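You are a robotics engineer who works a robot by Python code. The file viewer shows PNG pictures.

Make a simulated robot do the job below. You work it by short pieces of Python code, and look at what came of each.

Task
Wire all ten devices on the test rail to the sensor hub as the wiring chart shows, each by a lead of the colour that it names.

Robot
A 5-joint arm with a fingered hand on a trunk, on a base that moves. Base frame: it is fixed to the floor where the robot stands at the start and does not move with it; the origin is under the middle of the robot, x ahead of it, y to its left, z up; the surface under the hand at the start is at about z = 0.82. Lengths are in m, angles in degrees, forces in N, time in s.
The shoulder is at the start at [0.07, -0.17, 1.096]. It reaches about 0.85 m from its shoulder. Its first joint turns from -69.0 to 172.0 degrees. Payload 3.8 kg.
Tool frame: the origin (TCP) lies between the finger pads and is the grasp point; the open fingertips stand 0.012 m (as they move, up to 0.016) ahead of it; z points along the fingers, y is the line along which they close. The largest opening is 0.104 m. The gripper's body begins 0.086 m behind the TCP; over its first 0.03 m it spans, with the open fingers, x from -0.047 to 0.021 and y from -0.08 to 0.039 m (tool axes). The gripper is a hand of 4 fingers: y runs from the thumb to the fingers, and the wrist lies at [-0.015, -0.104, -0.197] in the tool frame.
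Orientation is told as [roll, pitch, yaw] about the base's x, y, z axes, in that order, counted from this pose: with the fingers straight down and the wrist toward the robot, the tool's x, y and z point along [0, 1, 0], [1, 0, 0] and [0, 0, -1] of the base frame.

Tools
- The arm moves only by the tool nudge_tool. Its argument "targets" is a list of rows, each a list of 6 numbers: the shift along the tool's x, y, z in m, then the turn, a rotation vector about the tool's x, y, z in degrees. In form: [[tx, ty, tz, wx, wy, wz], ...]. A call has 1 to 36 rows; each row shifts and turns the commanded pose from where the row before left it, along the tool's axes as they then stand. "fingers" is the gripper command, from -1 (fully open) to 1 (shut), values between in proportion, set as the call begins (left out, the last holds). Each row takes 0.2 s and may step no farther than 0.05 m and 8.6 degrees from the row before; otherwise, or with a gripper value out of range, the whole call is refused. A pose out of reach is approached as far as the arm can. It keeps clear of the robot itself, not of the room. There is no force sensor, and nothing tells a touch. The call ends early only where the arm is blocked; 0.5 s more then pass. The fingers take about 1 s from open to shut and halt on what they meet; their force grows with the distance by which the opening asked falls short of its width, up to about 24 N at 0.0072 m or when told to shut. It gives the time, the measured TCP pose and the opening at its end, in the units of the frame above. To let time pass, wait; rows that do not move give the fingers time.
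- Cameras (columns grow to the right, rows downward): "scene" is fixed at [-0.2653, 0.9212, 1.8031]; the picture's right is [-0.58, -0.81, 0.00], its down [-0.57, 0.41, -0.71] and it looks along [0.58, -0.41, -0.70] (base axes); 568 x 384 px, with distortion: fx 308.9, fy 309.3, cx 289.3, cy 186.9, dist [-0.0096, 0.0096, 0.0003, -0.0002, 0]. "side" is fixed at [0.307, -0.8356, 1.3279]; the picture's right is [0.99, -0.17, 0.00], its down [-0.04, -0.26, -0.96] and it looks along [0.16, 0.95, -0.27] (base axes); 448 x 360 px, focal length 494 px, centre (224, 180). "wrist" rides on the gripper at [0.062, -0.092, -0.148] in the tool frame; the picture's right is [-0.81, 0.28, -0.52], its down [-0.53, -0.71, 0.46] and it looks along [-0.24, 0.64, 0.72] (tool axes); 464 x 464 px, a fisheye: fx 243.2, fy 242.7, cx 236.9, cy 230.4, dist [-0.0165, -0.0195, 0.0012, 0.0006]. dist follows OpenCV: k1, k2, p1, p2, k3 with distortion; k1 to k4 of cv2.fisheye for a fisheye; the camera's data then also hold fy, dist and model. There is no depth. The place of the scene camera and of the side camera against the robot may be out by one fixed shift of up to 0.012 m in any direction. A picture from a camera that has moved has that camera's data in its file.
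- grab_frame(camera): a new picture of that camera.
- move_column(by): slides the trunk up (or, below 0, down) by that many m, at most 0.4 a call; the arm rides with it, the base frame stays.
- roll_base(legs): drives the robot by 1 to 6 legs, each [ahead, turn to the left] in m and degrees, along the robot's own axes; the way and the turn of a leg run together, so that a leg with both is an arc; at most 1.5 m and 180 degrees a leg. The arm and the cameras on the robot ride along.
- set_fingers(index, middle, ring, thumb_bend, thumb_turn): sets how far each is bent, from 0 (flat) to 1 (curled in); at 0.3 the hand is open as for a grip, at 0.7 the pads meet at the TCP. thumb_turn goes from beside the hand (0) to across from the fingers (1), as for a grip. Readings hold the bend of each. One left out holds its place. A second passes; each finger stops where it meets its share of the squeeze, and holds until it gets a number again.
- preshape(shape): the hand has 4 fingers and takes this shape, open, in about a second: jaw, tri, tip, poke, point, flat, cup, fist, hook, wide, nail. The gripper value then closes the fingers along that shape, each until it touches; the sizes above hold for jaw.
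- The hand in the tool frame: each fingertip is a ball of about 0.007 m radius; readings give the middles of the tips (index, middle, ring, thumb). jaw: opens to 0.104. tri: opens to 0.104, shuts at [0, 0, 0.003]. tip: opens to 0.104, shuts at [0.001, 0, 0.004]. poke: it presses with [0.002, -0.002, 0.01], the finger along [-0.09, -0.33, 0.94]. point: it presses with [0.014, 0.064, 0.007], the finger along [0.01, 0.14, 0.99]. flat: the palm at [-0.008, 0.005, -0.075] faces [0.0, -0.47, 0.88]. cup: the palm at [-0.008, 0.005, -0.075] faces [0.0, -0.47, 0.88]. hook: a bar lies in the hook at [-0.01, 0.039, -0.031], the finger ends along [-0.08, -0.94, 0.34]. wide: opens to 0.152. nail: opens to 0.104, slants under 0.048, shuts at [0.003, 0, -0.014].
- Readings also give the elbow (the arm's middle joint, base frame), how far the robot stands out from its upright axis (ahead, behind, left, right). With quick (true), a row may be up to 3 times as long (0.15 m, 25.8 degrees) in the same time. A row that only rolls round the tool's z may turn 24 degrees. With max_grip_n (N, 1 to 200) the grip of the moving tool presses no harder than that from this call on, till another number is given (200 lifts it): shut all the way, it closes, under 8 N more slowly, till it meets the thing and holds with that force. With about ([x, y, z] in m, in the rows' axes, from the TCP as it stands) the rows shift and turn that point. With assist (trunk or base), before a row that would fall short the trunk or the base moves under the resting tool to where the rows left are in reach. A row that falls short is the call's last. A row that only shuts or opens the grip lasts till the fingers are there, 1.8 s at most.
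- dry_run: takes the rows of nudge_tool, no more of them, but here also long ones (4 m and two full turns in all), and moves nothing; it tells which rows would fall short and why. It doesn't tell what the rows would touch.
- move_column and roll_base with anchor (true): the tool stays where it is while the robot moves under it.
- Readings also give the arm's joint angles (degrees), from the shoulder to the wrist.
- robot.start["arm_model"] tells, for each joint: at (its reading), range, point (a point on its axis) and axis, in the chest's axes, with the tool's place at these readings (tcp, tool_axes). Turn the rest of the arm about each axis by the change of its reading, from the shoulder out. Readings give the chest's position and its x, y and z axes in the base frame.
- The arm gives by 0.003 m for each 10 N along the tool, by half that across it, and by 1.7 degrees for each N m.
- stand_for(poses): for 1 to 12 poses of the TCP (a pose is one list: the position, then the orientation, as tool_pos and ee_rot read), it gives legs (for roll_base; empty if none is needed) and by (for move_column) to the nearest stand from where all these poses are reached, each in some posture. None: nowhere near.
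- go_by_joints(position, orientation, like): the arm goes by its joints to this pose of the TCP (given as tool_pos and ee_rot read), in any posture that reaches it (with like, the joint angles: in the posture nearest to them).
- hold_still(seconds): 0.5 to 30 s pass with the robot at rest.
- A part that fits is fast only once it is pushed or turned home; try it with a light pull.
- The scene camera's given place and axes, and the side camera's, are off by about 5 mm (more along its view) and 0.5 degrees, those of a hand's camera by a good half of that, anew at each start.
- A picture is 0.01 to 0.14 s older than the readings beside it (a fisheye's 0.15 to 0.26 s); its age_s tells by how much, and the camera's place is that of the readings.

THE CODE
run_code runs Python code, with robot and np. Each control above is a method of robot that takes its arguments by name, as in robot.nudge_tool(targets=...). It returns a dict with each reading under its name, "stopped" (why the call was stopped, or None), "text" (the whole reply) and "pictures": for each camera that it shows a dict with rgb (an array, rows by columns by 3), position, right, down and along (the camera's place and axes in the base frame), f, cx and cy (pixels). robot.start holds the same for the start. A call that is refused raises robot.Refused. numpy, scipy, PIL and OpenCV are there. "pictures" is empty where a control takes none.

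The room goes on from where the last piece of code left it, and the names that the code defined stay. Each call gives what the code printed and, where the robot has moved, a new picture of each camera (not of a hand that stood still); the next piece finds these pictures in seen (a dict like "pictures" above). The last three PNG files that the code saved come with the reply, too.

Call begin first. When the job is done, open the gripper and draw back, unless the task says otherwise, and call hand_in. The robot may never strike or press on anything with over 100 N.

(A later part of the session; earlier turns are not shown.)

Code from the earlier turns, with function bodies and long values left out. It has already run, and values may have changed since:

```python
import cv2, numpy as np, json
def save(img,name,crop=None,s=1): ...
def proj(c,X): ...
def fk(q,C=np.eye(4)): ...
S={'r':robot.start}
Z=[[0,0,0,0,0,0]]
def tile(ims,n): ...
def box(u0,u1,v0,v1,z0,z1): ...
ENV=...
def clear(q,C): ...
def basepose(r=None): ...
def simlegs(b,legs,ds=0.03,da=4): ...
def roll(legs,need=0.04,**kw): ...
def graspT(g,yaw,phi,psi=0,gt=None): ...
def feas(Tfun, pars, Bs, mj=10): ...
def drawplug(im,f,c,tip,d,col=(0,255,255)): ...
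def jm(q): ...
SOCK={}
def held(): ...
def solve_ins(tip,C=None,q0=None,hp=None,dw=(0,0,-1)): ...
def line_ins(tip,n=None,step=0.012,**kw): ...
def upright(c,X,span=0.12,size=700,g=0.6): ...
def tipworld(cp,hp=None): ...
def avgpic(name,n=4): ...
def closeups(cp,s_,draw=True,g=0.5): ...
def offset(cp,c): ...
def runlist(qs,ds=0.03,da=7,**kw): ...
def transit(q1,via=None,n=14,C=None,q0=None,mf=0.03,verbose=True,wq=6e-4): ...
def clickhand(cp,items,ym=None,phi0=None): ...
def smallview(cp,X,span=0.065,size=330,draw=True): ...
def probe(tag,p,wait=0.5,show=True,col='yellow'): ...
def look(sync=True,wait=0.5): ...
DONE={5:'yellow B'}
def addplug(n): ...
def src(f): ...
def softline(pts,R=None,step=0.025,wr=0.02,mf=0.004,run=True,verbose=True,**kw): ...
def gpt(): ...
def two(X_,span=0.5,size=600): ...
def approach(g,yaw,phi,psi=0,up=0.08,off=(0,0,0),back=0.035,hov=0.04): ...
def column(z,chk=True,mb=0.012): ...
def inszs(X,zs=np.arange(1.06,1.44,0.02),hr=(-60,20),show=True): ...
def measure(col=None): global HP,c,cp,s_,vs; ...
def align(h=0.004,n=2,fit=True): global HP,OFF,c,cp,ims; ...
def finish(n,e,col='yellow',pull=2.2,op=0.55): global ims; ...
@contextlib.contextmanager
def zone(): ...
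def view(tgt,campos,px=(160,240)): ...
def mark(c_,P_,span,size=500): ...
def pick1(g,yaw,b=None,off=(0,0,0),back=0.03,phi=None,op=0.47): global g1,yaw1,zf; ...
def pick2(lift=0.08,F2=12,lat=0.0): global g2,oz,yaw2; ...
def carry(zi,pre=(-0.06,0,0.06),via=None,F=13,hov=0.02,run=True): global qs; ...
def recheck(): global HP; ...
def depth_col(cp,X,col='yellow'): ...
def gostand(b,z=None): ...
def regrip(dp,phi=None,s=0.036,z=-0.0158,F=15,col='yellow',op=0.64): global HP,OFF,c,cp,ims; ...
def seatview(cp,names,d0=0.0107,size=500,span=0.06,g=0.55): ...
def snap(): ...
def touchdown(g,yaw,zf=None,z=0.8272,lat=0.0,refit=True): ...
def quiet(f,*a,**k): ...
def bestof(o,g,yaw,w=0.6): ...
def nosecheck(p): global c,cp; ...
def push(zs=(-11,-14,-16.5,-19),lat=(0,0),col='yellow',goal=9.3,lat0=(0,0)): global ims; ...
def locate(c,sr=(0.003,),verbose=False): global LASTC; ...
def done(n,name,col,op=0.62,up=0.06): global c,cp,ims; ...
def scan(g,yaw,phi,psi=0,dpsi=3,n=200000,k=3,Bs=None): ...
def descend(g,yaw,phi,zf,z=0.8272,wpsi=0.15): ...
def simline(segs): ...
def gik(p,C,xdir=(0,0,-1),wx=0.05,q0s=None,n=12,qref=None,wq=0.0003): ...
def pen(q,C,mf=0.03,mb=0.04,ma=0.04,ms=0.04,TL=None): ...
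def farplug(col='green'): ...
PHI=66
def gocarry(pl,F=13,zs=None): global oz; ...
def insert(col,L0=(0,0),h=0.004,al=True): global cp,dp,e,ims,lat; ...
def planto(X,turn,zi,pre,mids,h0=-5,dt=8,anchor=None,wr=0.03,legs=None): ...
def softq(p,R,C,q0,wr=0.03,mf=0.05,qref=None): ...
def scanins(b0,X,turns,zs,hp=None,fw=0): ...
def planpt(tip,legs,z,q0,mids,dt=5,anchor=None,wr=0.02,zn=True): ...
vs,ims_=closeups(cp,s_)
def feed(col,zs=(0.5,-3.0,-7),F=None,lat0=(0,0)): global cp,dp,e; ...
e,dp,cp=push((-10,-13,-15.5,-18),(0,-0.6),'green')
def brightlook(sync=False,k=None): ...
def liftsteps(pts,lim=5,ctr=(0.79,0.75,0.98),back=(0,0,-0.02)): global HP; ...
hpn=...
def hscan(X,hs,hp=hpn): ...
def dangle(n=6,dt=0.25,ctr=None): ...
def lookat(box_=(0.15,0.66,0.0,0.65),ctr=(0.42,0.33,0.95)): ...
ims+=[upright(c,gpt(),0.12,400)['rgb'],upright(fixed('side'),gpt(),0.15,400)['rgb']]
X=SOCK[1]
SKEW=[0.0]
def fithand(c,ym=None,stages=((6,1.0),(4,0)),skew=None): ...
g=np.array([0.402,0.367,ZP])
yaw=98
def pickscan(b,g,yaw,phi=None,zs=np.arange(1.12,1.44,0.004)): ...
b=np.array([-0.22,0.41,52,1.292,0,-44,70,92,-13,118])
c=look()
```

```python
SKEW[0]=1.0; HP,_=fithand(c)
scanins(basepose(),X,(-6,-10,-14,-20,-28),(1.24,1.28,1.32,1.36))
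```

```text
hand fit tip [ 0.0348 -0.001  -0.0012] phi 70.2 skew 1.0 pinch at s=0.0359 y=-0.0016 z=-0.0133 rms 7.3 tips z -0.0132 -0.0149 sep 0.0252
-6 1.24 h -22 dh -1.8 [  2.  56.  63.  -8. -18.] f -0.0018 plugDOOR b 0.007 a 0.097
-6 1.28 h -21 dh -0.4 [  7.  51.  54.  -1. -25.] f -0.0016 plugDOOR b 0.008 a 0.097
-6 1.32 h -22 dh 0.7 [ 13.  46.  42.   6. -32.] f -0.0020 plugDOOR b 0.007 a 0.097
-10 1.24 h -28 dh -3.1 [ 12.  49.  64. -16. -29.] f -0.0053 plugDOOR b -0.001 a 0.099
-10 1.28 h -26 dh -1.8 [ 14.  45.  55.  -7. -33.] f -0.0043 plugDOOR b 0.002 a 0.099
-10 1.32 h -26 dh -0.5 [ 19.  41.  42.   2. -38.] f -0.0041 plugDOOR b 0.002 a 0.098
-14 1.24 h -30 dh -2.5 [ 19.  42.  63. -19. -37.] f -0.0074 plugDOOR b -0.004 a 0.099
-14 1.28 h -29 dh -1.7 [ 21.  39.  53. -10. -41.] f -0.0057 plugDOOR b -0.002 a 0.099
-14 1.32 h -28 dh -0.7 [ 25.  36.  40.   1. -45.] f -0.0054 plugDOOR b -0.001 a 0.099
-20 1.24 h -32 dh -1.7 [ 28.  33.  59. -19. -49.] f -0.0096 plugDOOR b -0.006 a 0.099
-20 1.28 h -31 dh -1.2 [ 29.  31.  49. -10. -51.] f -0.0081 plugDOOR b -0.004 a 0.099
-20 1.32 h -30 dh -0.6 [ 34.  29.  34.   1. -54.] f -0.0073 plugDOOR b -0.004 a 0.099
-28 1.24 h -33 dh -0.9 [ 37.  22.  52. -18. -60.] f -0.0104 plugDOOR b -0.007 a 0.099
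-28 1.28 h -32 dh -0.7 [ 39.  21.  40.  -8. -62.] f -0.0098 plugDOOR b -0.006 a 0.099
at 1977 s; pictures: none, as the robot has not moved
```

```python
pl=planto(X,-12,1.26,(-0.12,0.0,0.075),[np.array([0.42,0.36,0.97])],h0=-21,dt=2,wr=0.02)
assert pl['q1'][3]<0 and pl['worst']>0.025
gocarry(pl); measure()
```

```text
h [-28.2972] [ 16.  44.  59. -13. -35.]
end q [-23.  78.  71.  43.  -9.] [0.524 0.302 0.98 ]
0 [ 0. -2.] z 1.36 [-45.  75.  89.  -3. 107.] [0.41 0.38 0.92] [0.41 0.36 0.9 ] rot 7 d [-0.4  0.9 -0. ] clr 0.091
1 [ 0. -2.] z 1.34 [-43.  81.  85.  13.  87.] [0.43 0.39 0.94] [0.43 0.36 0.92] rot 18 d [-0.7  0.7 -0.2] clr 0.082
2 [ 0. -2.] z 1.32 [-39.  83.  80.  27.  68.] [0.44 0.38 0.96] [0.44 0.36 0.94] rot 24 d [-0.8  0.4 -0.4] clr 0.080
3 [ 0. -2.] z 1.30 [-34.  83.  76.  34.  46.] [0.47 0.36 0.97] [0.47 0.34 0.95] rot 22 d [-0.7  0.3 -0.6] clr 0.071
4 [ 0. -2.] z 1.28 [-30.  82.  74.  39.  24.] [0.49 0.34 0.98] [0.49 0.32 0.96] rot 16 d [-0.5  0.1 -0.9] clr 0.060
5 [ 0. -2.] z 1.26 [-25.  80.  72.  42.   2.] [0.52 0.33 0.99] [0.51 0.3  0.97] rot 6 d [-0.2  0.  -1. ] clr 0.035
steps 6 worst 0.035 last 0.028 dq [  2.  -1.  -1.   1. -11.] box [0.41 0.3  0.9 ] [0.52 0.39 0.99]
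Traceback (most recent call last):
  File "code291", line 2, in <module>
    assert pl['q1'][3]<0 and pl['worst']>0.025
           ^^^^^^^^^^^^^^^^^^^^^^^^^^^^^^^^^^^
AssertionError
at 1977 s; pictures: none, as the robot has not moved
```

```python
b0=basepose()
for bk in (-0.08,-0.13):
    print('back',bk); e_=simlegs(b0,[[bk,0]])[-1]; scanins(e_,X,(-8,-14,-20),(1.18,1.24))
```

```text
back -0.08
-8 1.18 h -32 dh -2.4 [ 29.  44.  57. -26. -40.] f -0.0098 plugDOOR b -0.006 a 0.096
-8 1.24 h -29 dh -1.9 [ 31.  41.  44. -12. -43.] f -0.0061 plugDOOR b -0.002 a 0.099
-14 1.18 h -32 dh -1.6 [ 38.  35.  53. -24. -50.] f -0.0095 plugDOOR b -0.006 a 0.093
-14 1.24 h -30 dh -1.2 [ 39.  33.  39. -11. -53.] f -0.0070 plugDOOR b -0.003 a 0.099
-20 1.18 h -32 dh -1.0 [ 44.  27.  47. -22. -59.] f -0.0090 plugDOOR b -0.005 a 0.099
back -0.13
-8 1.18 h -31 dh -1.5 [ 44.  38.  39. -18. -51.] f -0.0081 plugDOOR b -0.005 a 0.099
-14 1.18 h -30 dh -1.0 [ 52.  30.  31. -14. -60.] f -0.0073 plugDOOR b -0.004 a 0.099
at 1977 s; pictures: none, as the robot has not moved
```

```python
pl=planpt(X+[-0.012,0,0.165],[[0,-6]],1.44,[7,51,54,-1,-25],[(0.43,0.37,1.02),(0.52,0.33,1.08)],dt=0.75)
```

```text
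end q [  0.  55.  61.  -1. -20.] [0.634 0.292 1.07 ]
0 [ 0.   -0.75] z 1.39 [-44.  73.  89.  -7. 109.] [0.41 0.38 0.92] [0.41 0.37 0.92] rot 5 d [-0.3  1.  -0. ] clr 0.094
1 [ 0.   -0.75] z 1.40 [-42.  77.  89.  -3.  93.] [0.43 0.38 0.95] [0.43 0.38 0.95] rot 16 d [-0.5  0.8 -0.2] clr 0.085
2 [ 0.   -0.75] z 1.41 [-40.  79.  87.   4.  77.] [0.45 0.39 0.98] [0.45 0.38 0.99] rot 25 d [-0.7  0.6 -0.3] clr 0.076
3 [ 0.   -0.75] z 1.41 [-36.  79.  85.   4.  60.] [0.49 0.38 1.  ] [0.49 0.37 1.01] rot 27 d [-0.6  0.5 -0.6] clr 0.068
4 [ 0.   -0.75] z 1.42 [-31.  77.  83.   2.  42.] [0.52 0.36 1.03] [0.52 0.35 1.04] rot 26 d [-0.5  0.4 -0.8] clr 0.053
5 [ 0.   -0.75] z 1.43 [-25.  74.  80.   0.  24.] [0.56 0.35 1.05] [0.56 0.33 1.06] rot 23 d [-0.4  0.2 -0.9] clr 0.055
6 [ 0.   -0.75] z 1.43 [-16.  66.  74.  -0.   6.] [0.59 0.32 1.06] [0.59 0.31 1.07] rot 15 d [-0.2  0.1 -1. ] clr 0.058
7 [ 0.   -0.75] z 1.44 [ -5.  59.  66.  -0. -11.] [0.62 0.31 1.07] [0.62 0.29 1.07] rot 5 d [-0.1  0.1 -1. ] clr 0.062
steps 8 worst 0.053 last 0.065 dq [ 6. -3. -5. -0. -9.] box [0.41 0.29 0.91] [0.62 0.39 1.07]
at 1977 s; pictures: none, as the robot has not moved
```

```python
robot.nudge_tool(targets=Z,fingers=1.0,max_grip_n=13); roll([[0,-6]],0.04); column(1.44,False)
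q1=solve_ins(X+[-0.012,0,0.165],S['C'],np.array([7,51,54,-1,-25.]))
with zone(): qs,cl=transit(q1,via=[(0.45,0.33,1.03),(0.53,0.31,1.075)])
assert cl>0.02
runlist(qs,ds=0.02,da=6); print(held()); column(1.38,False)
measure(); save(lookat(),'b.png')
```

```text
legs [[0, -6]] clear 0.093 free 0.149 end [-0.2211  0.4111 46.1803]
t 1978.5 stop None tcp [0.3978 0.304  0.9067] open 0.009 q [-44.4  71.1  89.7  -9.3 117.1] chest [-0.2198  0.4101  1.3854] hd 46.22
   [-42.  75.  88.  -5.  99.] [0.42 0.32 1.  ] d [-0.3  0.9 -0.1] z [ 0.   0.3 -1. ]
   [-36.  77.  85.   0.  70.] [0.46 0.33 1.03] d [-0.6  0.7 -0.4] z [ 0.3  0.1 -1. ]
   [-30.  76.  81.   3.  41.] [0.51 0.32 1.06] d [-0.5  0.4 -0.8] z [ 0.6 -0.  -0.8]
   [-18.  66.  74.   1.  11.] [0.57 0.31 1.07] d [-0.2  0.2 -0.9] z [ 0.8 -0.1 -0.6]
   [ -0.  56.  61.  -0. -19.] [0.62 0.3  1.07] d [-0. -0. -1.] z [ 0.9 -0.3 -0.3]
   [ -0.  56.  61.  -0. -19.] [0.62 0.3  1.07] d [-0. -0. -1.] z [ 0.9 -0.3 -0.3]
transit clear 0.063 self 0.234
True
pnp n 22 inl 19 med 0.22 corr [ 0.46  0.19 -1.35 -0.16 -0.06 -0.05]
hand fit tip [ 0.035  -0.0005 -0.0015] phi 72.3 skew 1.0 pinch at s=0.0357 y=-0.0011 z=-0.0123 rms 9.3 tips z -0.0136 -0.0149 sep 0.0261
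open 0.0083 q [ -0.  55.  61.  -0. -20.] tip err [-12.2   0.6 104. ] d [-0.034  0.007 -0.999]
at 1987 s; pictures: scene, wrist, side, a.png, b.png
```

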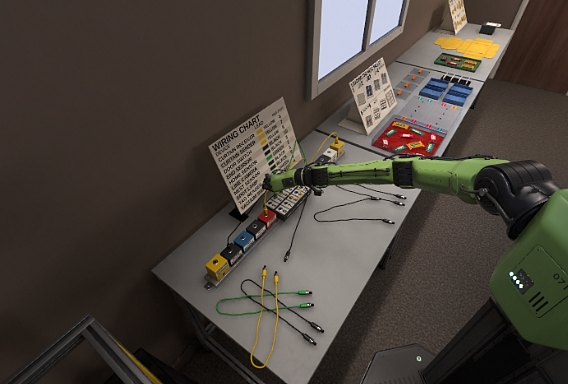

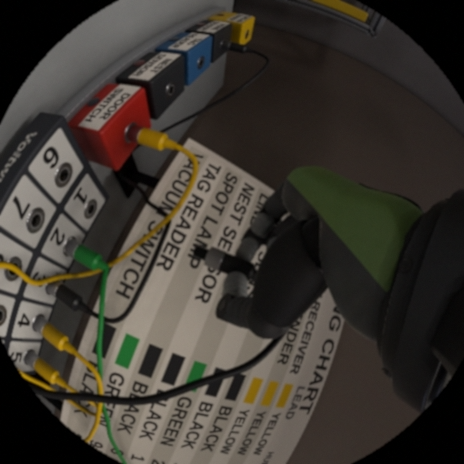

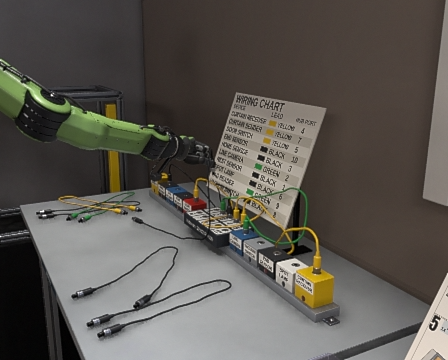

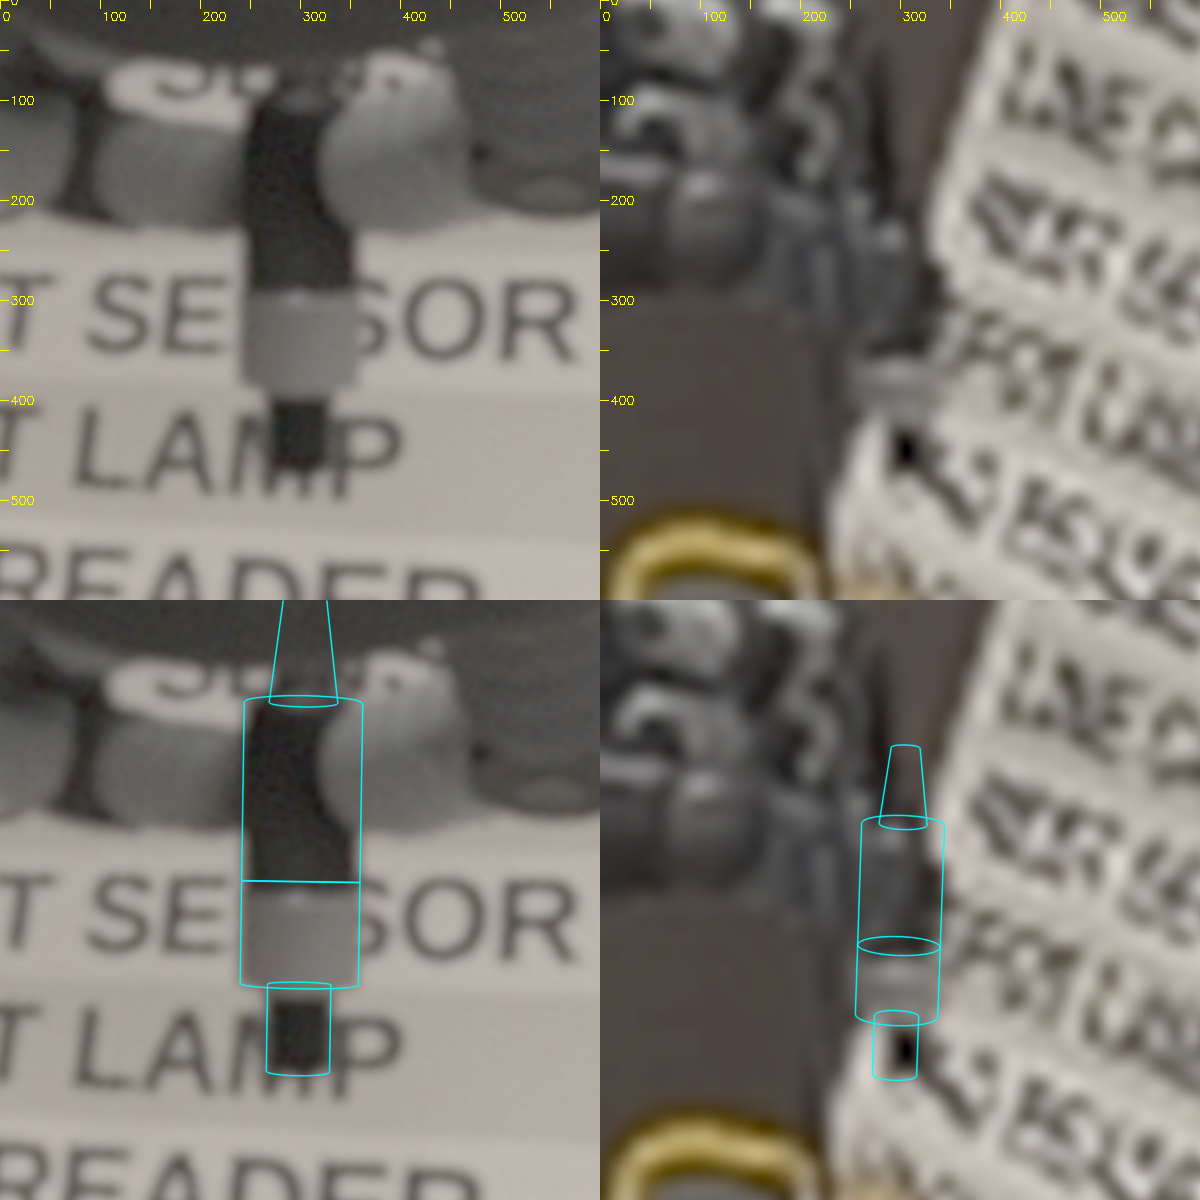

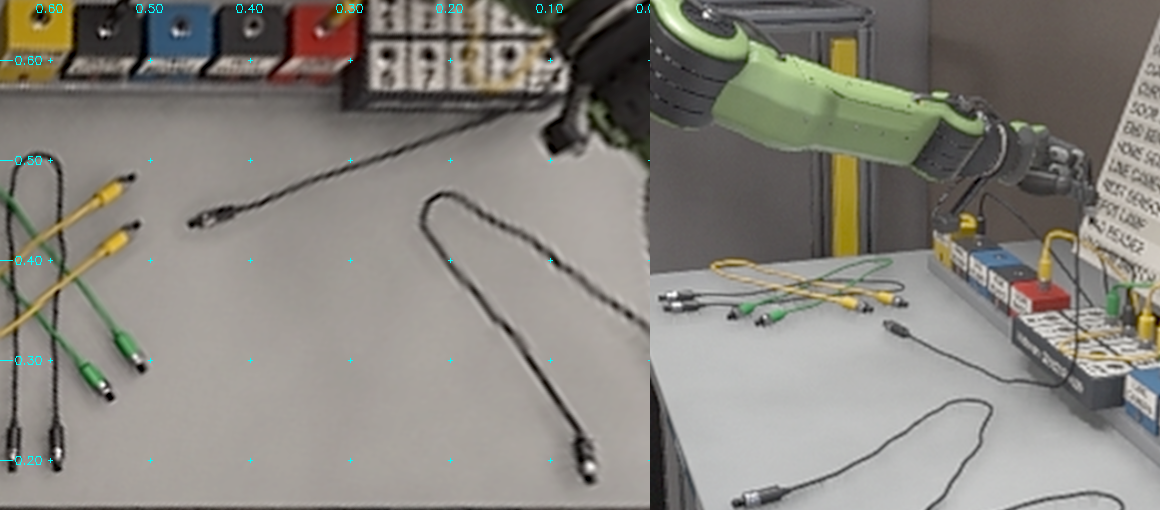

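```python
HP=clickhand(cp,[(vs[0],np.array([298.,470]),(301,190),0.0003),(vs[1],np.array([304.,476]),(287,240),0.0005)])
scanins(basepose(),X,(3,1.5,0,-2),(1.24,1.28,1.32))
line_ins(X+[-0.02,0,0.125]); c=look(); cp=locate(c,verbose=True); s_=avgpic('side',6); vs,ims_=closeups(cp,s_); save(tile(ims_,2),'a.png'); print(S['q'].round(0))
```

```text
tip [0.0346 0.0003 0.0002] phi 66.6 skew 3.5 pinch at s=0.0367 y=-0.0019 z=-0.0144 res [ 0.4  0.1 -0.9 -0.3 -0.2  0.7 -1.   1.4 -0.4  0. ]
3 1.24 h -27 dh -8.7 [ -3.  61.  66. -17.  -9.] f -0.0049 plugDOOR b -0.001 a 0.105
3 1.28 h -24 dh -2.2 [  2.  55.  58.  -9. -17.] f -0.0036 plugDOOR b 0.001 a 0.105
3 1.32 h -24 dh -0.3 [  8.  50.  47.  -1. -24.] f -0.0034 plugDOOR b 0.002 a 0.105
1.5 1.24 h -30 dh -6.6 [  3.  57.  67. -22. -15.] f -0.0087 plugDOOR b -0.006 a 0.105
1.5 1.28 h -27 dh -3.3 [  5.  53.  58. -12. -20.] f -0.0053 plugDOOR b -0.002 a 0.105
1.5 1.32 h -26 dh -1.1 [ 10.  48.  47.  -3. -27.] f -0.0043 plugDOOR b -0.000 a 0.105
0 1.24 h -32 dh -5.4 [  7.  54.  67. -24. -19.] f -0.0099 plugDOOR b -0.008 a 0.105
0 1.28 h -29 dh -3.4 [  9.  50.  58. -14. -24.] f -0.0073 plugDOOR b -0.004 a 0.105
0 1.32 h -27 dh -1.5 [ 13.  46.  47.  -5. -30.] f -0.0055 plugDOOR b -0.002 a 0.105
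-2 1.24 h -33 dh -4.3 [ 11.  50.  66. -26. -24.] f -0.0108 plugDOOR b -0.010 a 0.105
-2 1.28 h -30 dh -3.1 [ 13.  47.  58. -16. -28.] f -0.0088 plugDOOR b -0.006 a 0.105
-2 1.32 h -29 dh -1.7 [ 17.  43.  46.  -7. -34.] f -0.0072 plugDOOR b -0.004 a 0.105
pnp n 28 inl 26 med 0.14 corr [-0.13 -0.   -1.05 -0.09 -0.09  0.01]
[ -2.  58.  72. -20. -14.]
at 1989 s; pictures: scene, wrist, side, a.png
```

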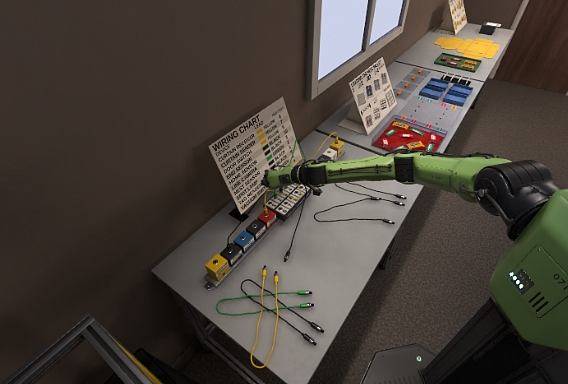

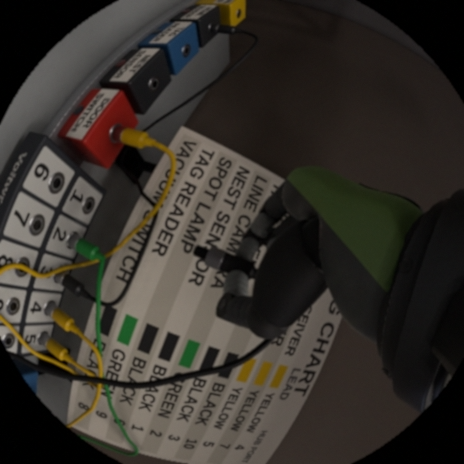

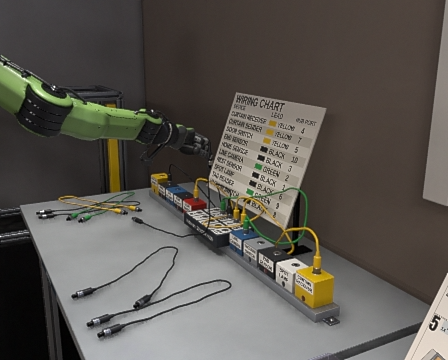

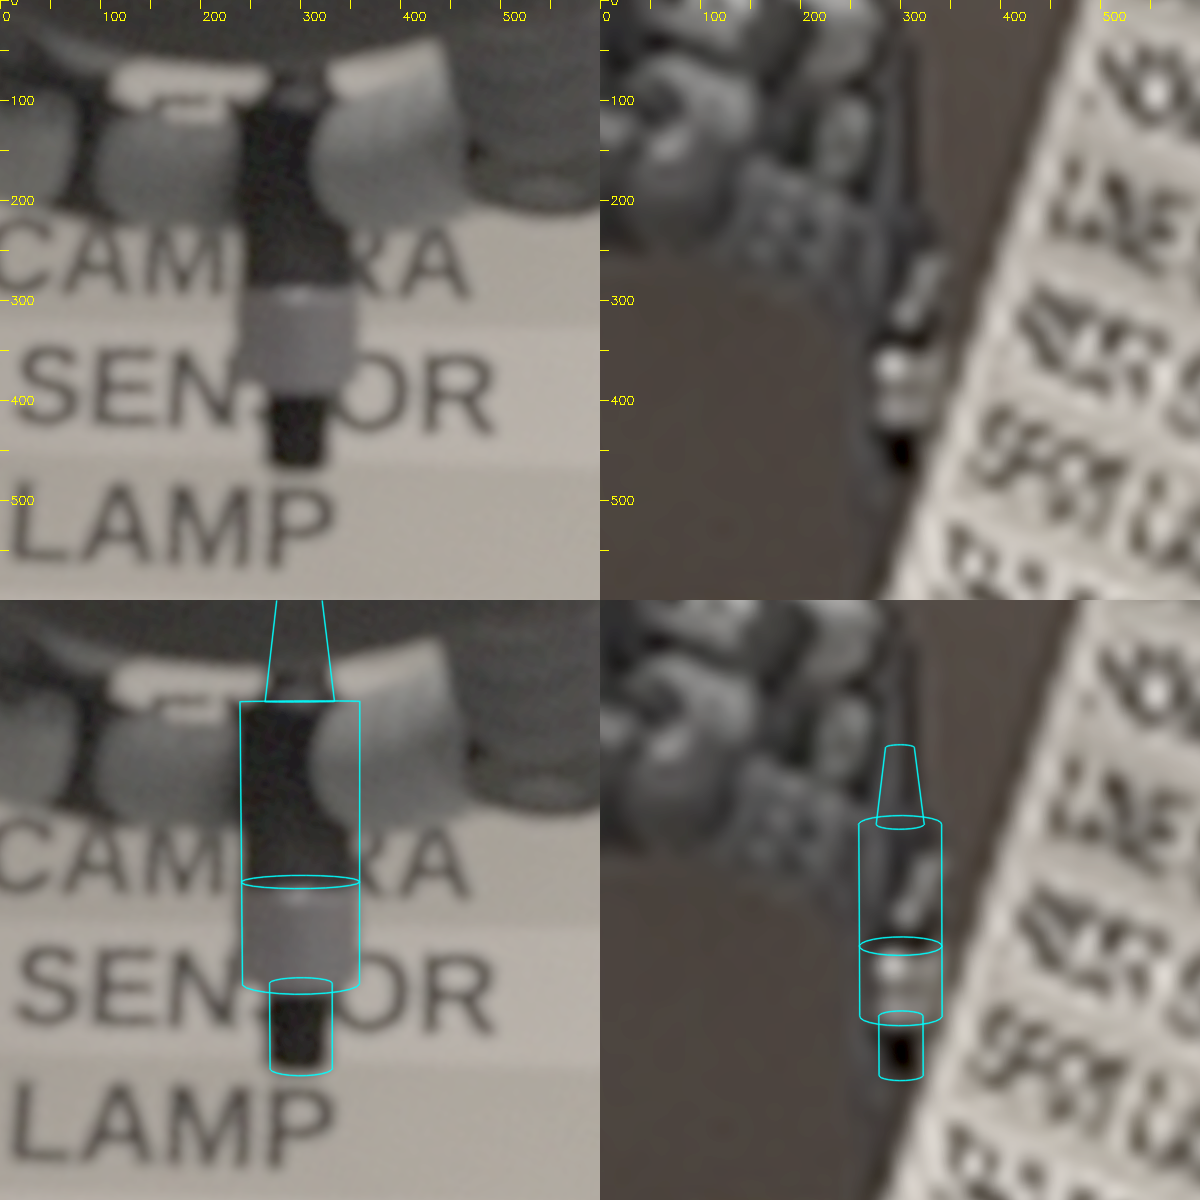

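```python
HP=clickhand(cp,[(vs[0],np.array([296.,468]),(298,190),0.0003),(vs[1],np.array([301.,476]),(304,200),0.0005)])
def addplug(n):
    X=SOCK[n]; r=0.0063; ENV['plug%s'%n]=box(X[0]-r,X[0]+r,X[1]-r,X[1]+r,X[2],X[2]+0.033); r=0.003; ENV['plugb%s'%n]=box(X[0]-r,X[0]+r,X[1]-r,X[1]+r,X[2],X[2]+0.047)
for n in DONE: addplug(n)
hscan(X,range(-30,-9,4),HP)
scanins(basepose(),X,(8,6,4,2),(1.28,1.32,1.35))
```

```text
tip [0.0347 0.0008 0.0002] phi 67.6 skew 3.2 pinch at s=0.0365 y=-0.0012 z=-0.0137 res [ 0.3  0.  -0.4 -0.2 -0.1  0.2 -0.1  1.3  0.1  0.2]
h -30 ['chart 5.8(f13)', 'plugDOOR -6.8(f19)', 'plug2 6.6(f2)', 'plugbDOOR -2.2(f19)', 'plugb2 11.3(f2)']
h -26 ['chart 8.0(f13)', 'plugDOOR -3.4(f18)', 'plug2 4.6(f2)', 'plugbDOOR -0.1(f18)', 'plugb2 9.3(f2)']
h -22 ['chart 10.3(f13)', 'plugDOOR -1.1(f18)', 'plug2 2.6(f2)', 'plugbDOOR 2.2(f18)', 'plugb2 6.9(f3)']
h -18 ['chart 12.6(f13)', 'plugDOOR 1.0(f17)', 'plug2 0.6(f2)', 'plugbDOOR 4.9(f18)', 'plugb2 4.4(f3)']
h -14 ['chart 14.9(f13)', 'plugDOOR 2.4(f17)', 'plug2 -1.4(f3)', 'plugbDOOR 5.9(f17)', 'plugb2 2.0(f3)']
h -10 ['chart 16.9(f10)', 'plugDOOR 4.5(f17)', 'plug2 -3.8(f3)', 'plugbDOOR 7.8(f17)', 'plugb2 -0.5(f3)']
8 1.28 h -8 dh 8.2 [ -9.  62.  46.  18. -11.] f -0.0053 plug2 b 0.023 a 0.095
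8 1.32 h -14 dh 6.5 [ -1.  55.  40.  15. -18.] f -0.0015 plug2 b 0.017 a 0.099
8 1.35 h -18 dh 5.6 [  7.  51.  29.  17. -24.] f 0.0007 plug2 b 0.012 a 0.102
6 1.28 h -13 dh 7.8 [ -6.  60.  52.   9. -12.] f -0.0020 plug2 b 0.018 a 0.099
6 1.32 h -18 dh 4.4 [  2.  54.  43.   9. -20.] f 0.0004 plug2 b 0.012 a 0.101
6 1.35 h -20 dh 3.8 [ 10.  49.  32.  13. -27.] f -0.0002 plugDOOR b 0.009 a 0.102
4 1.28 h -19 dh 3.7 [ -2.  57.  56.  -1. -15.] f 0.0007 plugDOOR b 0.011 a 0.102
4 1.32 h -21 dh 1.7 [  5.  51.  45.   4. -23.] f -0.0004 plugDOOR b 0.009 a 0.103
4 1.35 h -23 dh 2.2 [ 13.  47.  33.  10. -29.] f -0.0014 plugDOOR b 0.006 a 0.103
2 1.28 h -24 dh -1.7 [  3.  54.  57.  -7. -19.] f -0.0020 plugDOOR b 0.005 a 0.103
2 1.32 h -24 dh -0.1 [  9.  49.  46.   0. -27.] f -0.0020 plugDOOR b 0.005 a 0.103
2 1.35 h -24 dh 0.9 [ 15.  45.  34.   7. -32.] f -0.0025 plugDOOR b 0.004 a 0.104
at 1989 s; pictures: none, as the robot has not moved
```

```python
column(1.41,False); roll([[0,4]],0.03); print(basepose())
oz=inszs(X,np.arange(1.27,1.34,0.01),hr=(-40,0))
def hyaw(): z=S['Tc'][:3,2]; return np.degrees(np.arctan2(z[1],z[0]))
line_ins(X+[-0.006,0,0.115]); print(S['q'].round(0),hyaw(),S['C'][2,3])
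column(1.345,False); c=look(); cp=locate(c,verbose=True); print((tipworld(cp)[0]-X)*1000,clear(S['q'],S['C']))
save(np.hstack([upright(cp,X+[0,0,0.03],0.16,600)['rgb'],upright(avgpic('side'),X+[0,0,0.03],0.2,600)['rgb']]),'a.png')
```

```text
legs [[0, 4]] clear 0.080 free 0.147 end [-0.2187  0.411  50.2151]
t 1990.8 stop None tcp [0.6318 0.3476 1.0597] open 0.0086 q [ -2.   58.2  72.1 -20.4 -13.3] chest [-0.2196  0.4101  1.4077] hd 50.25
[-0.2196  0.4101 50.2461  1.4077]
z 1.27 h -18 dh 5.4 [ -4.  59.  58.  -1. -13.] f 0.001 plug2 b 0.011 a 0.101 s 0.244 side 0.014
z 1.28 h -19 dh 4.0 [ -2.  58.  56.  -1. -15.] f 0.001 plugDOOR b 0.011 a 0.102 s 0.239 side 0.014
z 1.29 h -19 dh 2.8 [ -0.  56.  53.   0. -17.] f 0.001 plugDOOR b 0.010 a 0.102 s 0.235 side 0.014
z 1.30 h -20 dh 2.2 [  1.  54.  51.   2. -19.] f 0.000 plugDOOR b 0.010 a 0.102 s 0.230 side 0.014
z 1.31 h -20 dh 1.9 [  3.  53.  48.   3. -21.] f -0.000 plugDOOR b 0.009 a 0.102 s 0.225 side 0.014
z 1.32 h -21 dh 1.8 [  5.  51.  45.   4. -23.] f -0.000 plugDOOR b 0.009 a 0.102 s 0.221 side 0.014
z 1.33 h -21 dh 1.8 [  7.  50.  42.   6. -25.] f -0.001 plugDOOR b 0.008 a 0.103 s 0.216 side 0.014
z 1.34 h -22 dh 1.9 [ 10.  48.  38.   8. -27.] f -0.001 plugDOOR b 0.007 a 0.103 s 0.212 side 0.014
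[ -4.  58.  56.   3. -15.] -17.590567242909827 1.4077
pnp n 22 inl 17 med 0.27 corr [ 0.02  0.74 -1.49 -0.12 -0.1  -0.11]
[-5.9214  0.8196 50.3191] {'f': (np.float64(0.028845617670263703), 'plugbDOOR'), 'b': (np.float64(0.04906664077587668), 'plugbDOOR'), 'a': (np.float64(0.15564580753586854), 'hub'), 's': np.float64(0.24032030306596658)}
at 1994 s; pictures: scene, wrist, side, a.png
```

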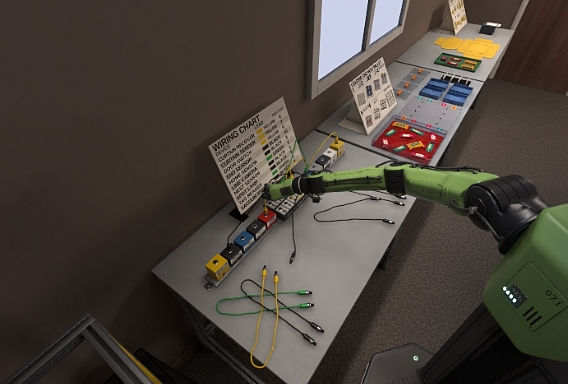

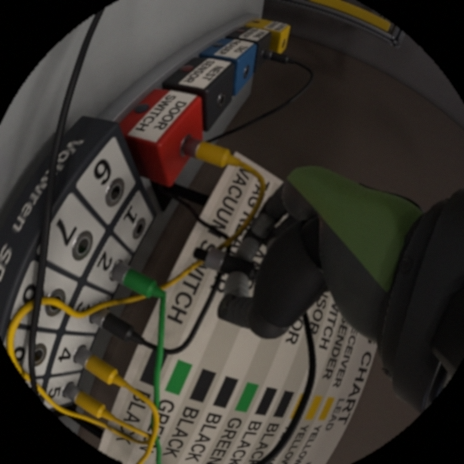

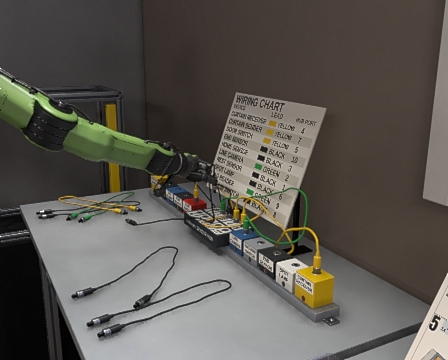

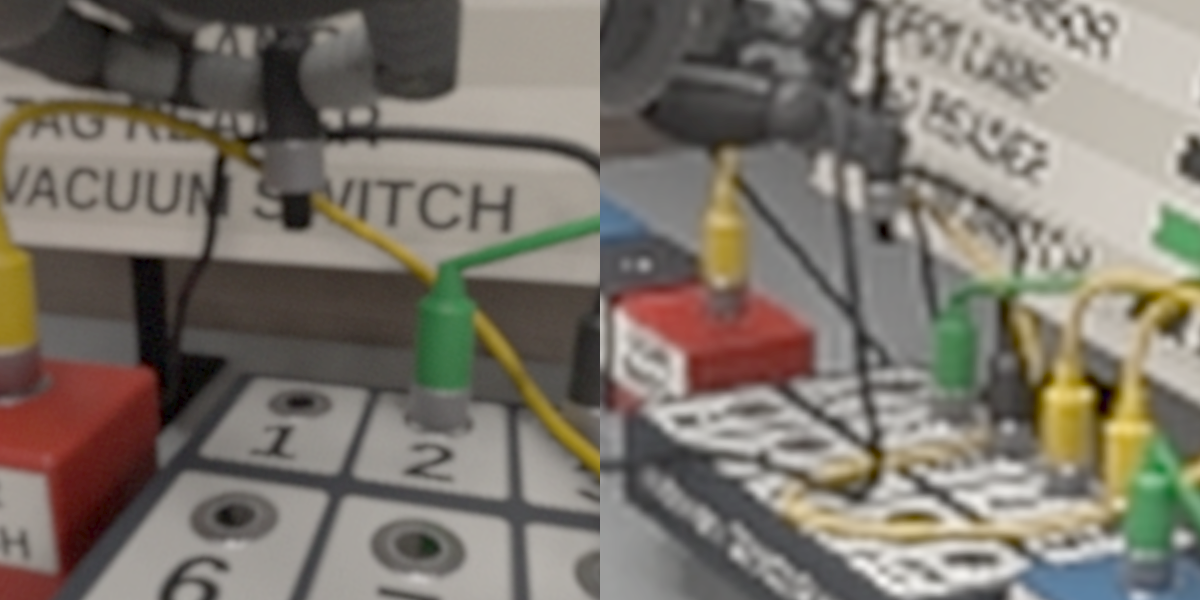

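```python
OFF=offset(cp,c); line_ins(X+[-0.002,0,0.045]-OFF); print(hyaw()); column(1.325,False); column(1.310,False); print(hyaw(),clear(S['q'],S['C']))
c=look(False); cp=locate(c,verbose=True); print((tipworld(cp)[0]-X)*1000)
e=align(0.004,3,fit=False); print(hyaw())
save(np.vstack([np.hstack(ims),cv2.resize(nosecheck((0,0,3)),(1152,576))]),'a.png')
```

```text
-19.83232546154437
-19.83232546154437 {'f': (np.float64(0.005072368834942519), 'plugbDOOR'), 'b': (np.float64(0.019933122043215484), 'plugbDOOR'), 'a': (np.float64(0.12015951721034558), 'hub'), 's': np.float64(0.23618321650350171)}
pnp n 24 inl 14 med 0.33 corr [-0.37  0.84 -0.93  0.26  0.08  0.1 ]
[-3.2141  0.7537 10.1975]
tip err [0.7 0.4 3.7] d [ 0.001  0.003 -1.   ] OFF [-0.9  1.1 -0.7]
tip err [ 0.6 -0.5  4.2] d [ 0.001  0.003 -1.   ] OFF [-0.2  1.5 -1.1]
tip err [-0.7 -0.5  3.9] d [ 0.001  0.003 -1.   ] OFF [ 0.4  1.  -0.8]
-20.98466753185164
hand [-0.3  0.7  2.5]
wrist right [ 0.21 -0.98]; side right [ 0.89 -0.46];
at 2002 s; pictures: scene, wrist, side, a.png
```

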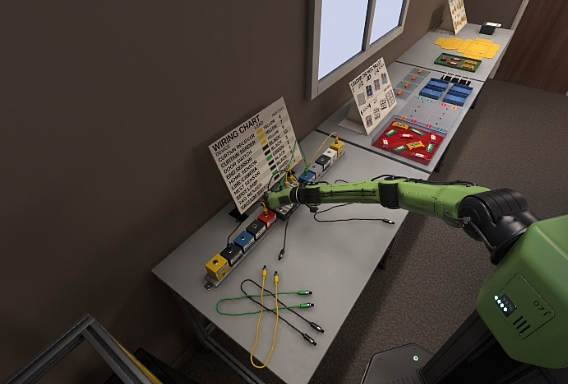

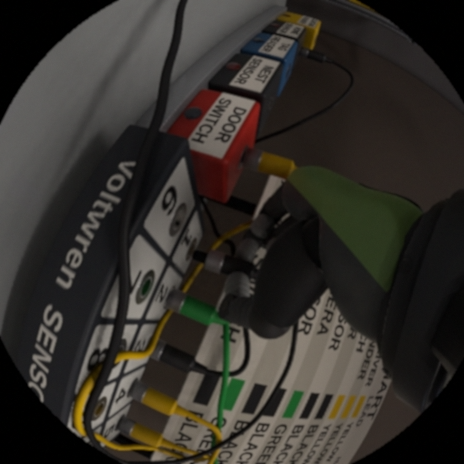

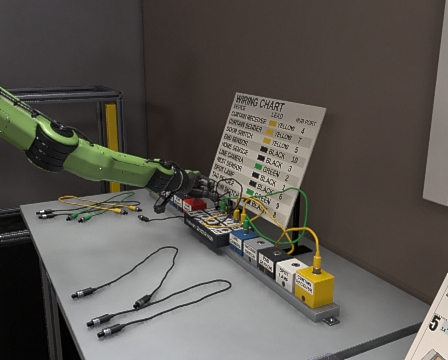

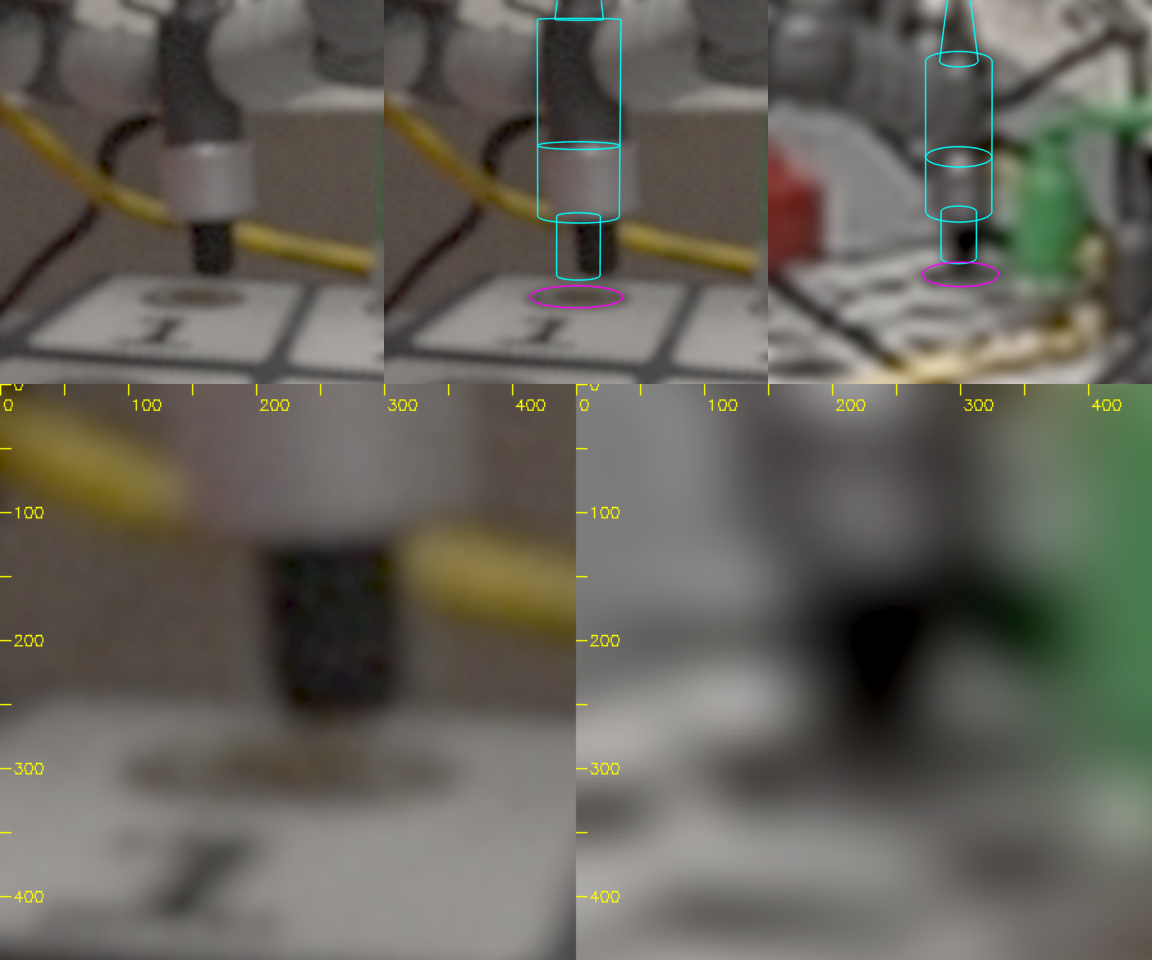

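```python
line_ins(X+[0,0,0.007]-OFF); c=look(False); cp=locate(c,verbose=True); s_=avgpic('side',8)
SKEW[0]=3.2; HP,_=fithand(cp); vs,ims_=closeups(cp,s_); save(tile(ims_,2),'a.png'); print(S['r']['fingertips'],S['r']['opening'])
```

```text
pnp n 21 inl 11 med 0.39 corr [-0.61  0.85 -1.82 -0.02  0.04 -0.04]
hand fit tip [0.0318 0.0006 0.005 ] phi 61.3 skew 3.2 pinch at s=0.0352 y=-0.0014 z=-0.0119 rms 4.2 tips z -0.0114 -0.0152 sep 0.0250
[[0.0028, 0.0111, -0.0114], [-0.0088, -0.0024, -0.0582], [-0.0265, -0.0044, -0.0661], [0.0018, -0.0139, -0.0152]] 0.0071
at 2003 s; pictures: scene, wrist, side, a.png
```

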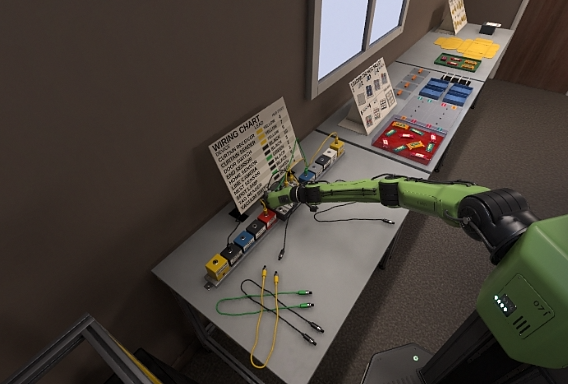

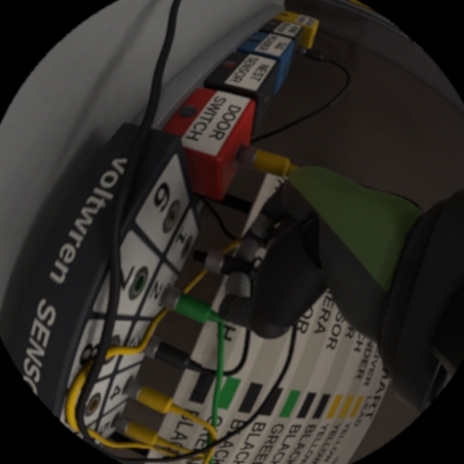

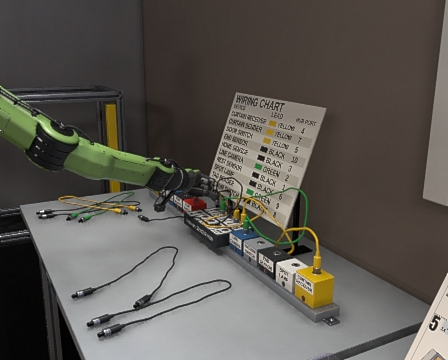

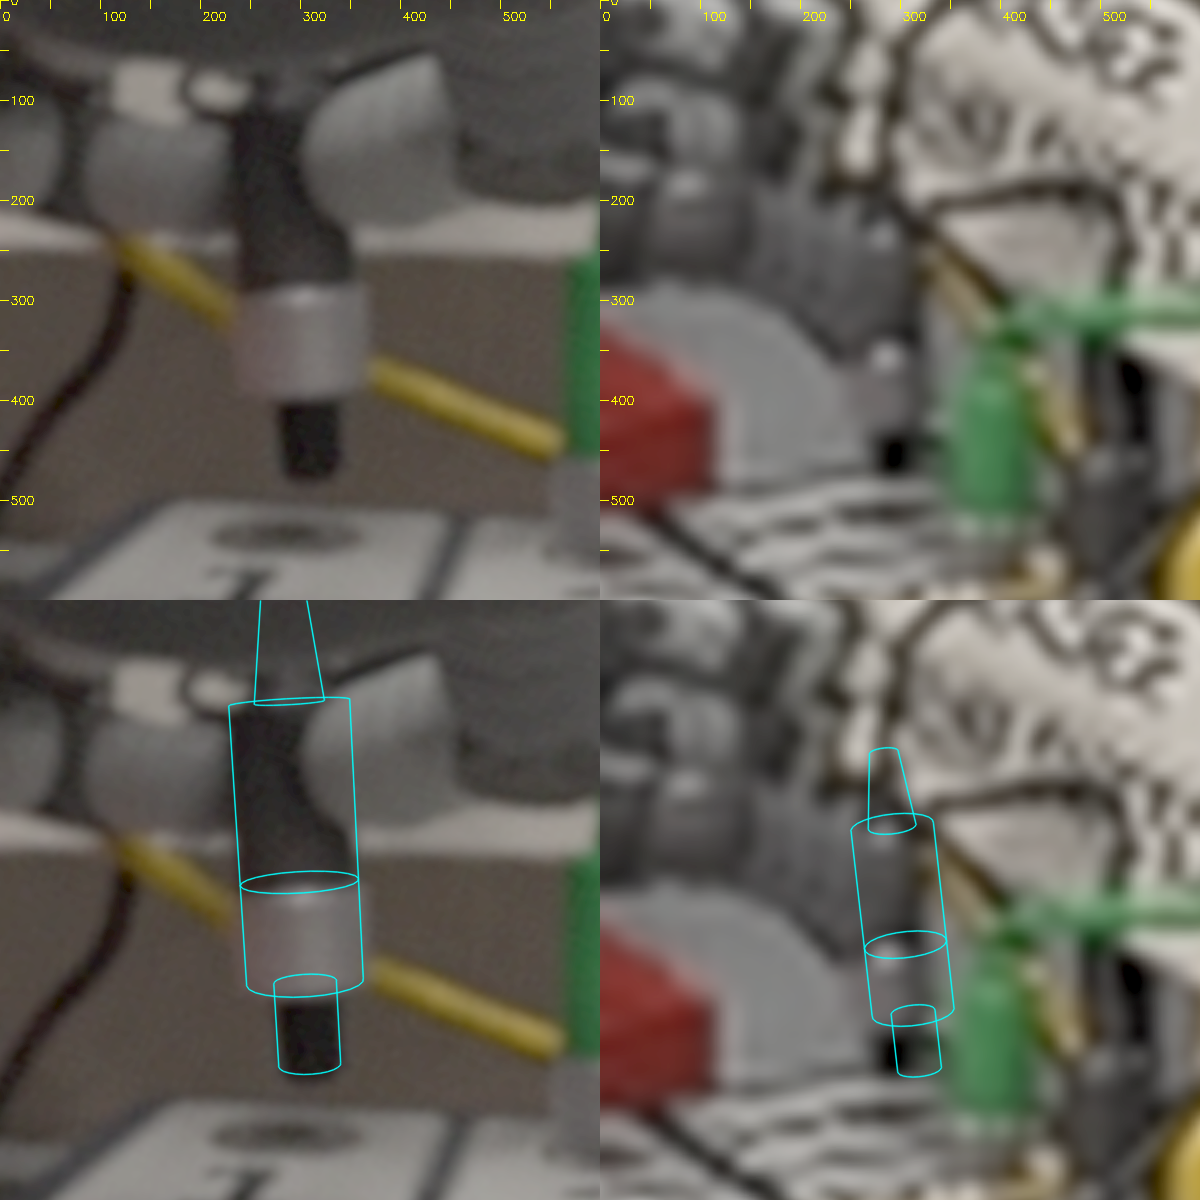

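```python
print(proj(vs[0],X),proj(vs[1],X))
HP=clickhand(cp,[(vs[0],np.array([309.,475]),(294,190),0.0003),(vs[1],np.array([293.,477]),(283,240),0.0005)]); OFF=offset(cp,c); print(tipworld(cp),OFF)
q=solve_ins(X+[0,0,0.004]-OFF,S['C'],S['q']); T=fk(q,S['C']); print(q.round(0),np.degrees(np.arctan2(T[1,2],T[0,2])),clear(q,S['C']))
```

```text
[286.4451 532.3524] [286.3694 510.3756]
tip [ 0.0338 -0.0023  0.0007] phi 65.8 skew 0.2 pinch at s=0.0360 y=-0.0024 z=-0.0141 res [ 0.1  0.  -0.7  0.1 -0.1  0.5 -1.3  0.1  0.3  0.1]
(array([0.6328, 0.2919, 0.88  ]), array([ 0.0101, -0.0581, -0.9983])) [-0.0001  0.001  -0.0018]
[  1.  55.  51.   2. -15.] -20.748997384861603 {'f': (np.float64(0.003931585953147292), 'plugbDOOR'), 'b': (np.float64(0.01448328958024914), 'plugbDOOR'), 'a': (np.float64(0.11340364207828367), 'hub'), 's': np.float64(0.2321161837522303)}
at 2003 s; pictures: none, as the robot has not moved
```

```python
line_ins(X+[0,0,0.005]-OFF)
im=nosecheck((0,0,3)); v=upright(avgpic('side',6),X+[0,0,0.025],0.1,450,0.65); drawplug(v['rgb'],lambda x:x,v,X+[0,0,0.003],np.array([0,0,-1.]))
save(np.hstack([im,smallview(cp,X,size=450),v['rgb']]),'a.png')
```

```text
hand [0.  0.5 3.5]
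wrist right [ 0.2  -0.98]; side right [ 0.89 -0.46];
at 2005 s; pictures: scene, wrist, side, a.png
```

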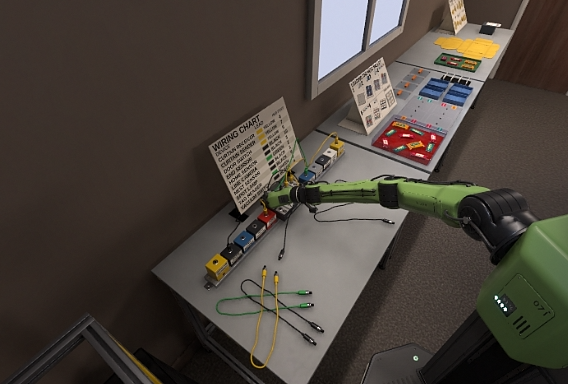

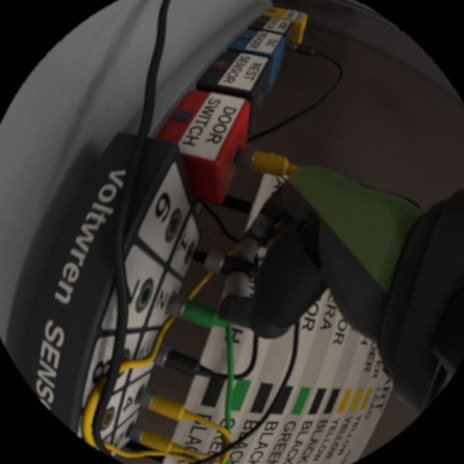

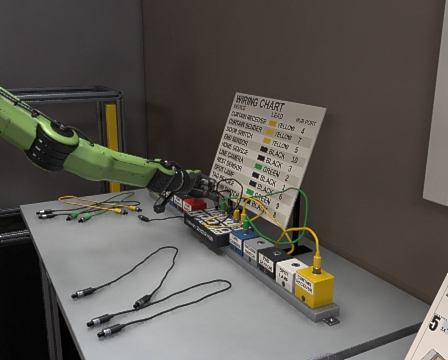

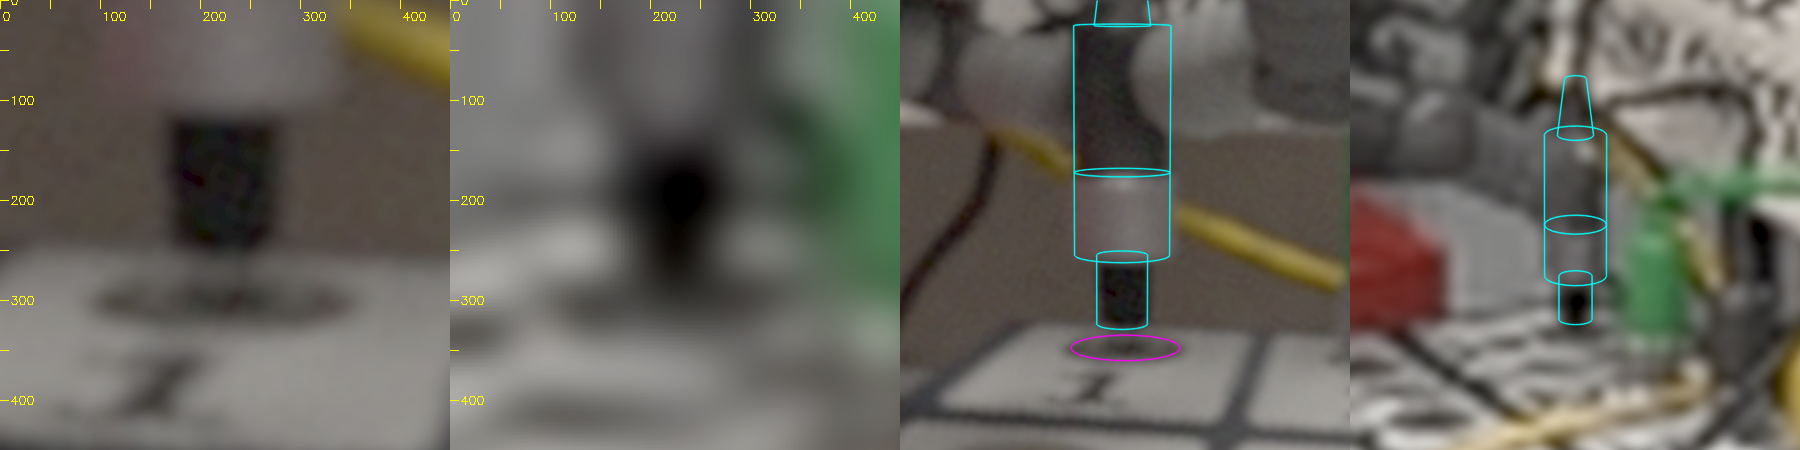

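```python
ims=[]
e,dp0,cp=probe('in',(0,0,0.5),col='black'); e,dp,cp=probe('in',(0,0,-3),col='black')
if dp-dp0>1.3:
    e,dp,cp=probe('in',(-0.2,-0.5,-6.5),col='black'); e,dp,cp=probe('in',(-0.3,-1,-9.5),col='black')
save(tile(ims,4),'a.png')
```

```text
in (0, 0, 0.5) hand [0.4 0.3 1.3] depth -0.5 open 0.0071 [0.0028, 0.0111, -0.0114] [0.0018, -0.0139, -0.0152]
in (0, 0, -3) hand [-0.3  0.8 -2.2] depth 2.5 open 0.0075 [0.0036, 0.0107, -0.0131] [0.0018, -0.0139, -0.0152]
in (-0.2, -0.5, -6.5) hand [-0.7  0.9 -5.1] depth 5.3 open 0.007 [0.0029, 0.0094, -0.0128] [0.0015, -0.013, -0.0148]
in (-0.3, -1, -9.5) hand [-0.7  0.9 -6.3] depth 5.9 open 0.007 [0.0029, 0.0094, -0.0128] [0.0016, -0.0132, -0.0163]
at 2010 s; pictures: scene, wrist, side, a.png
```

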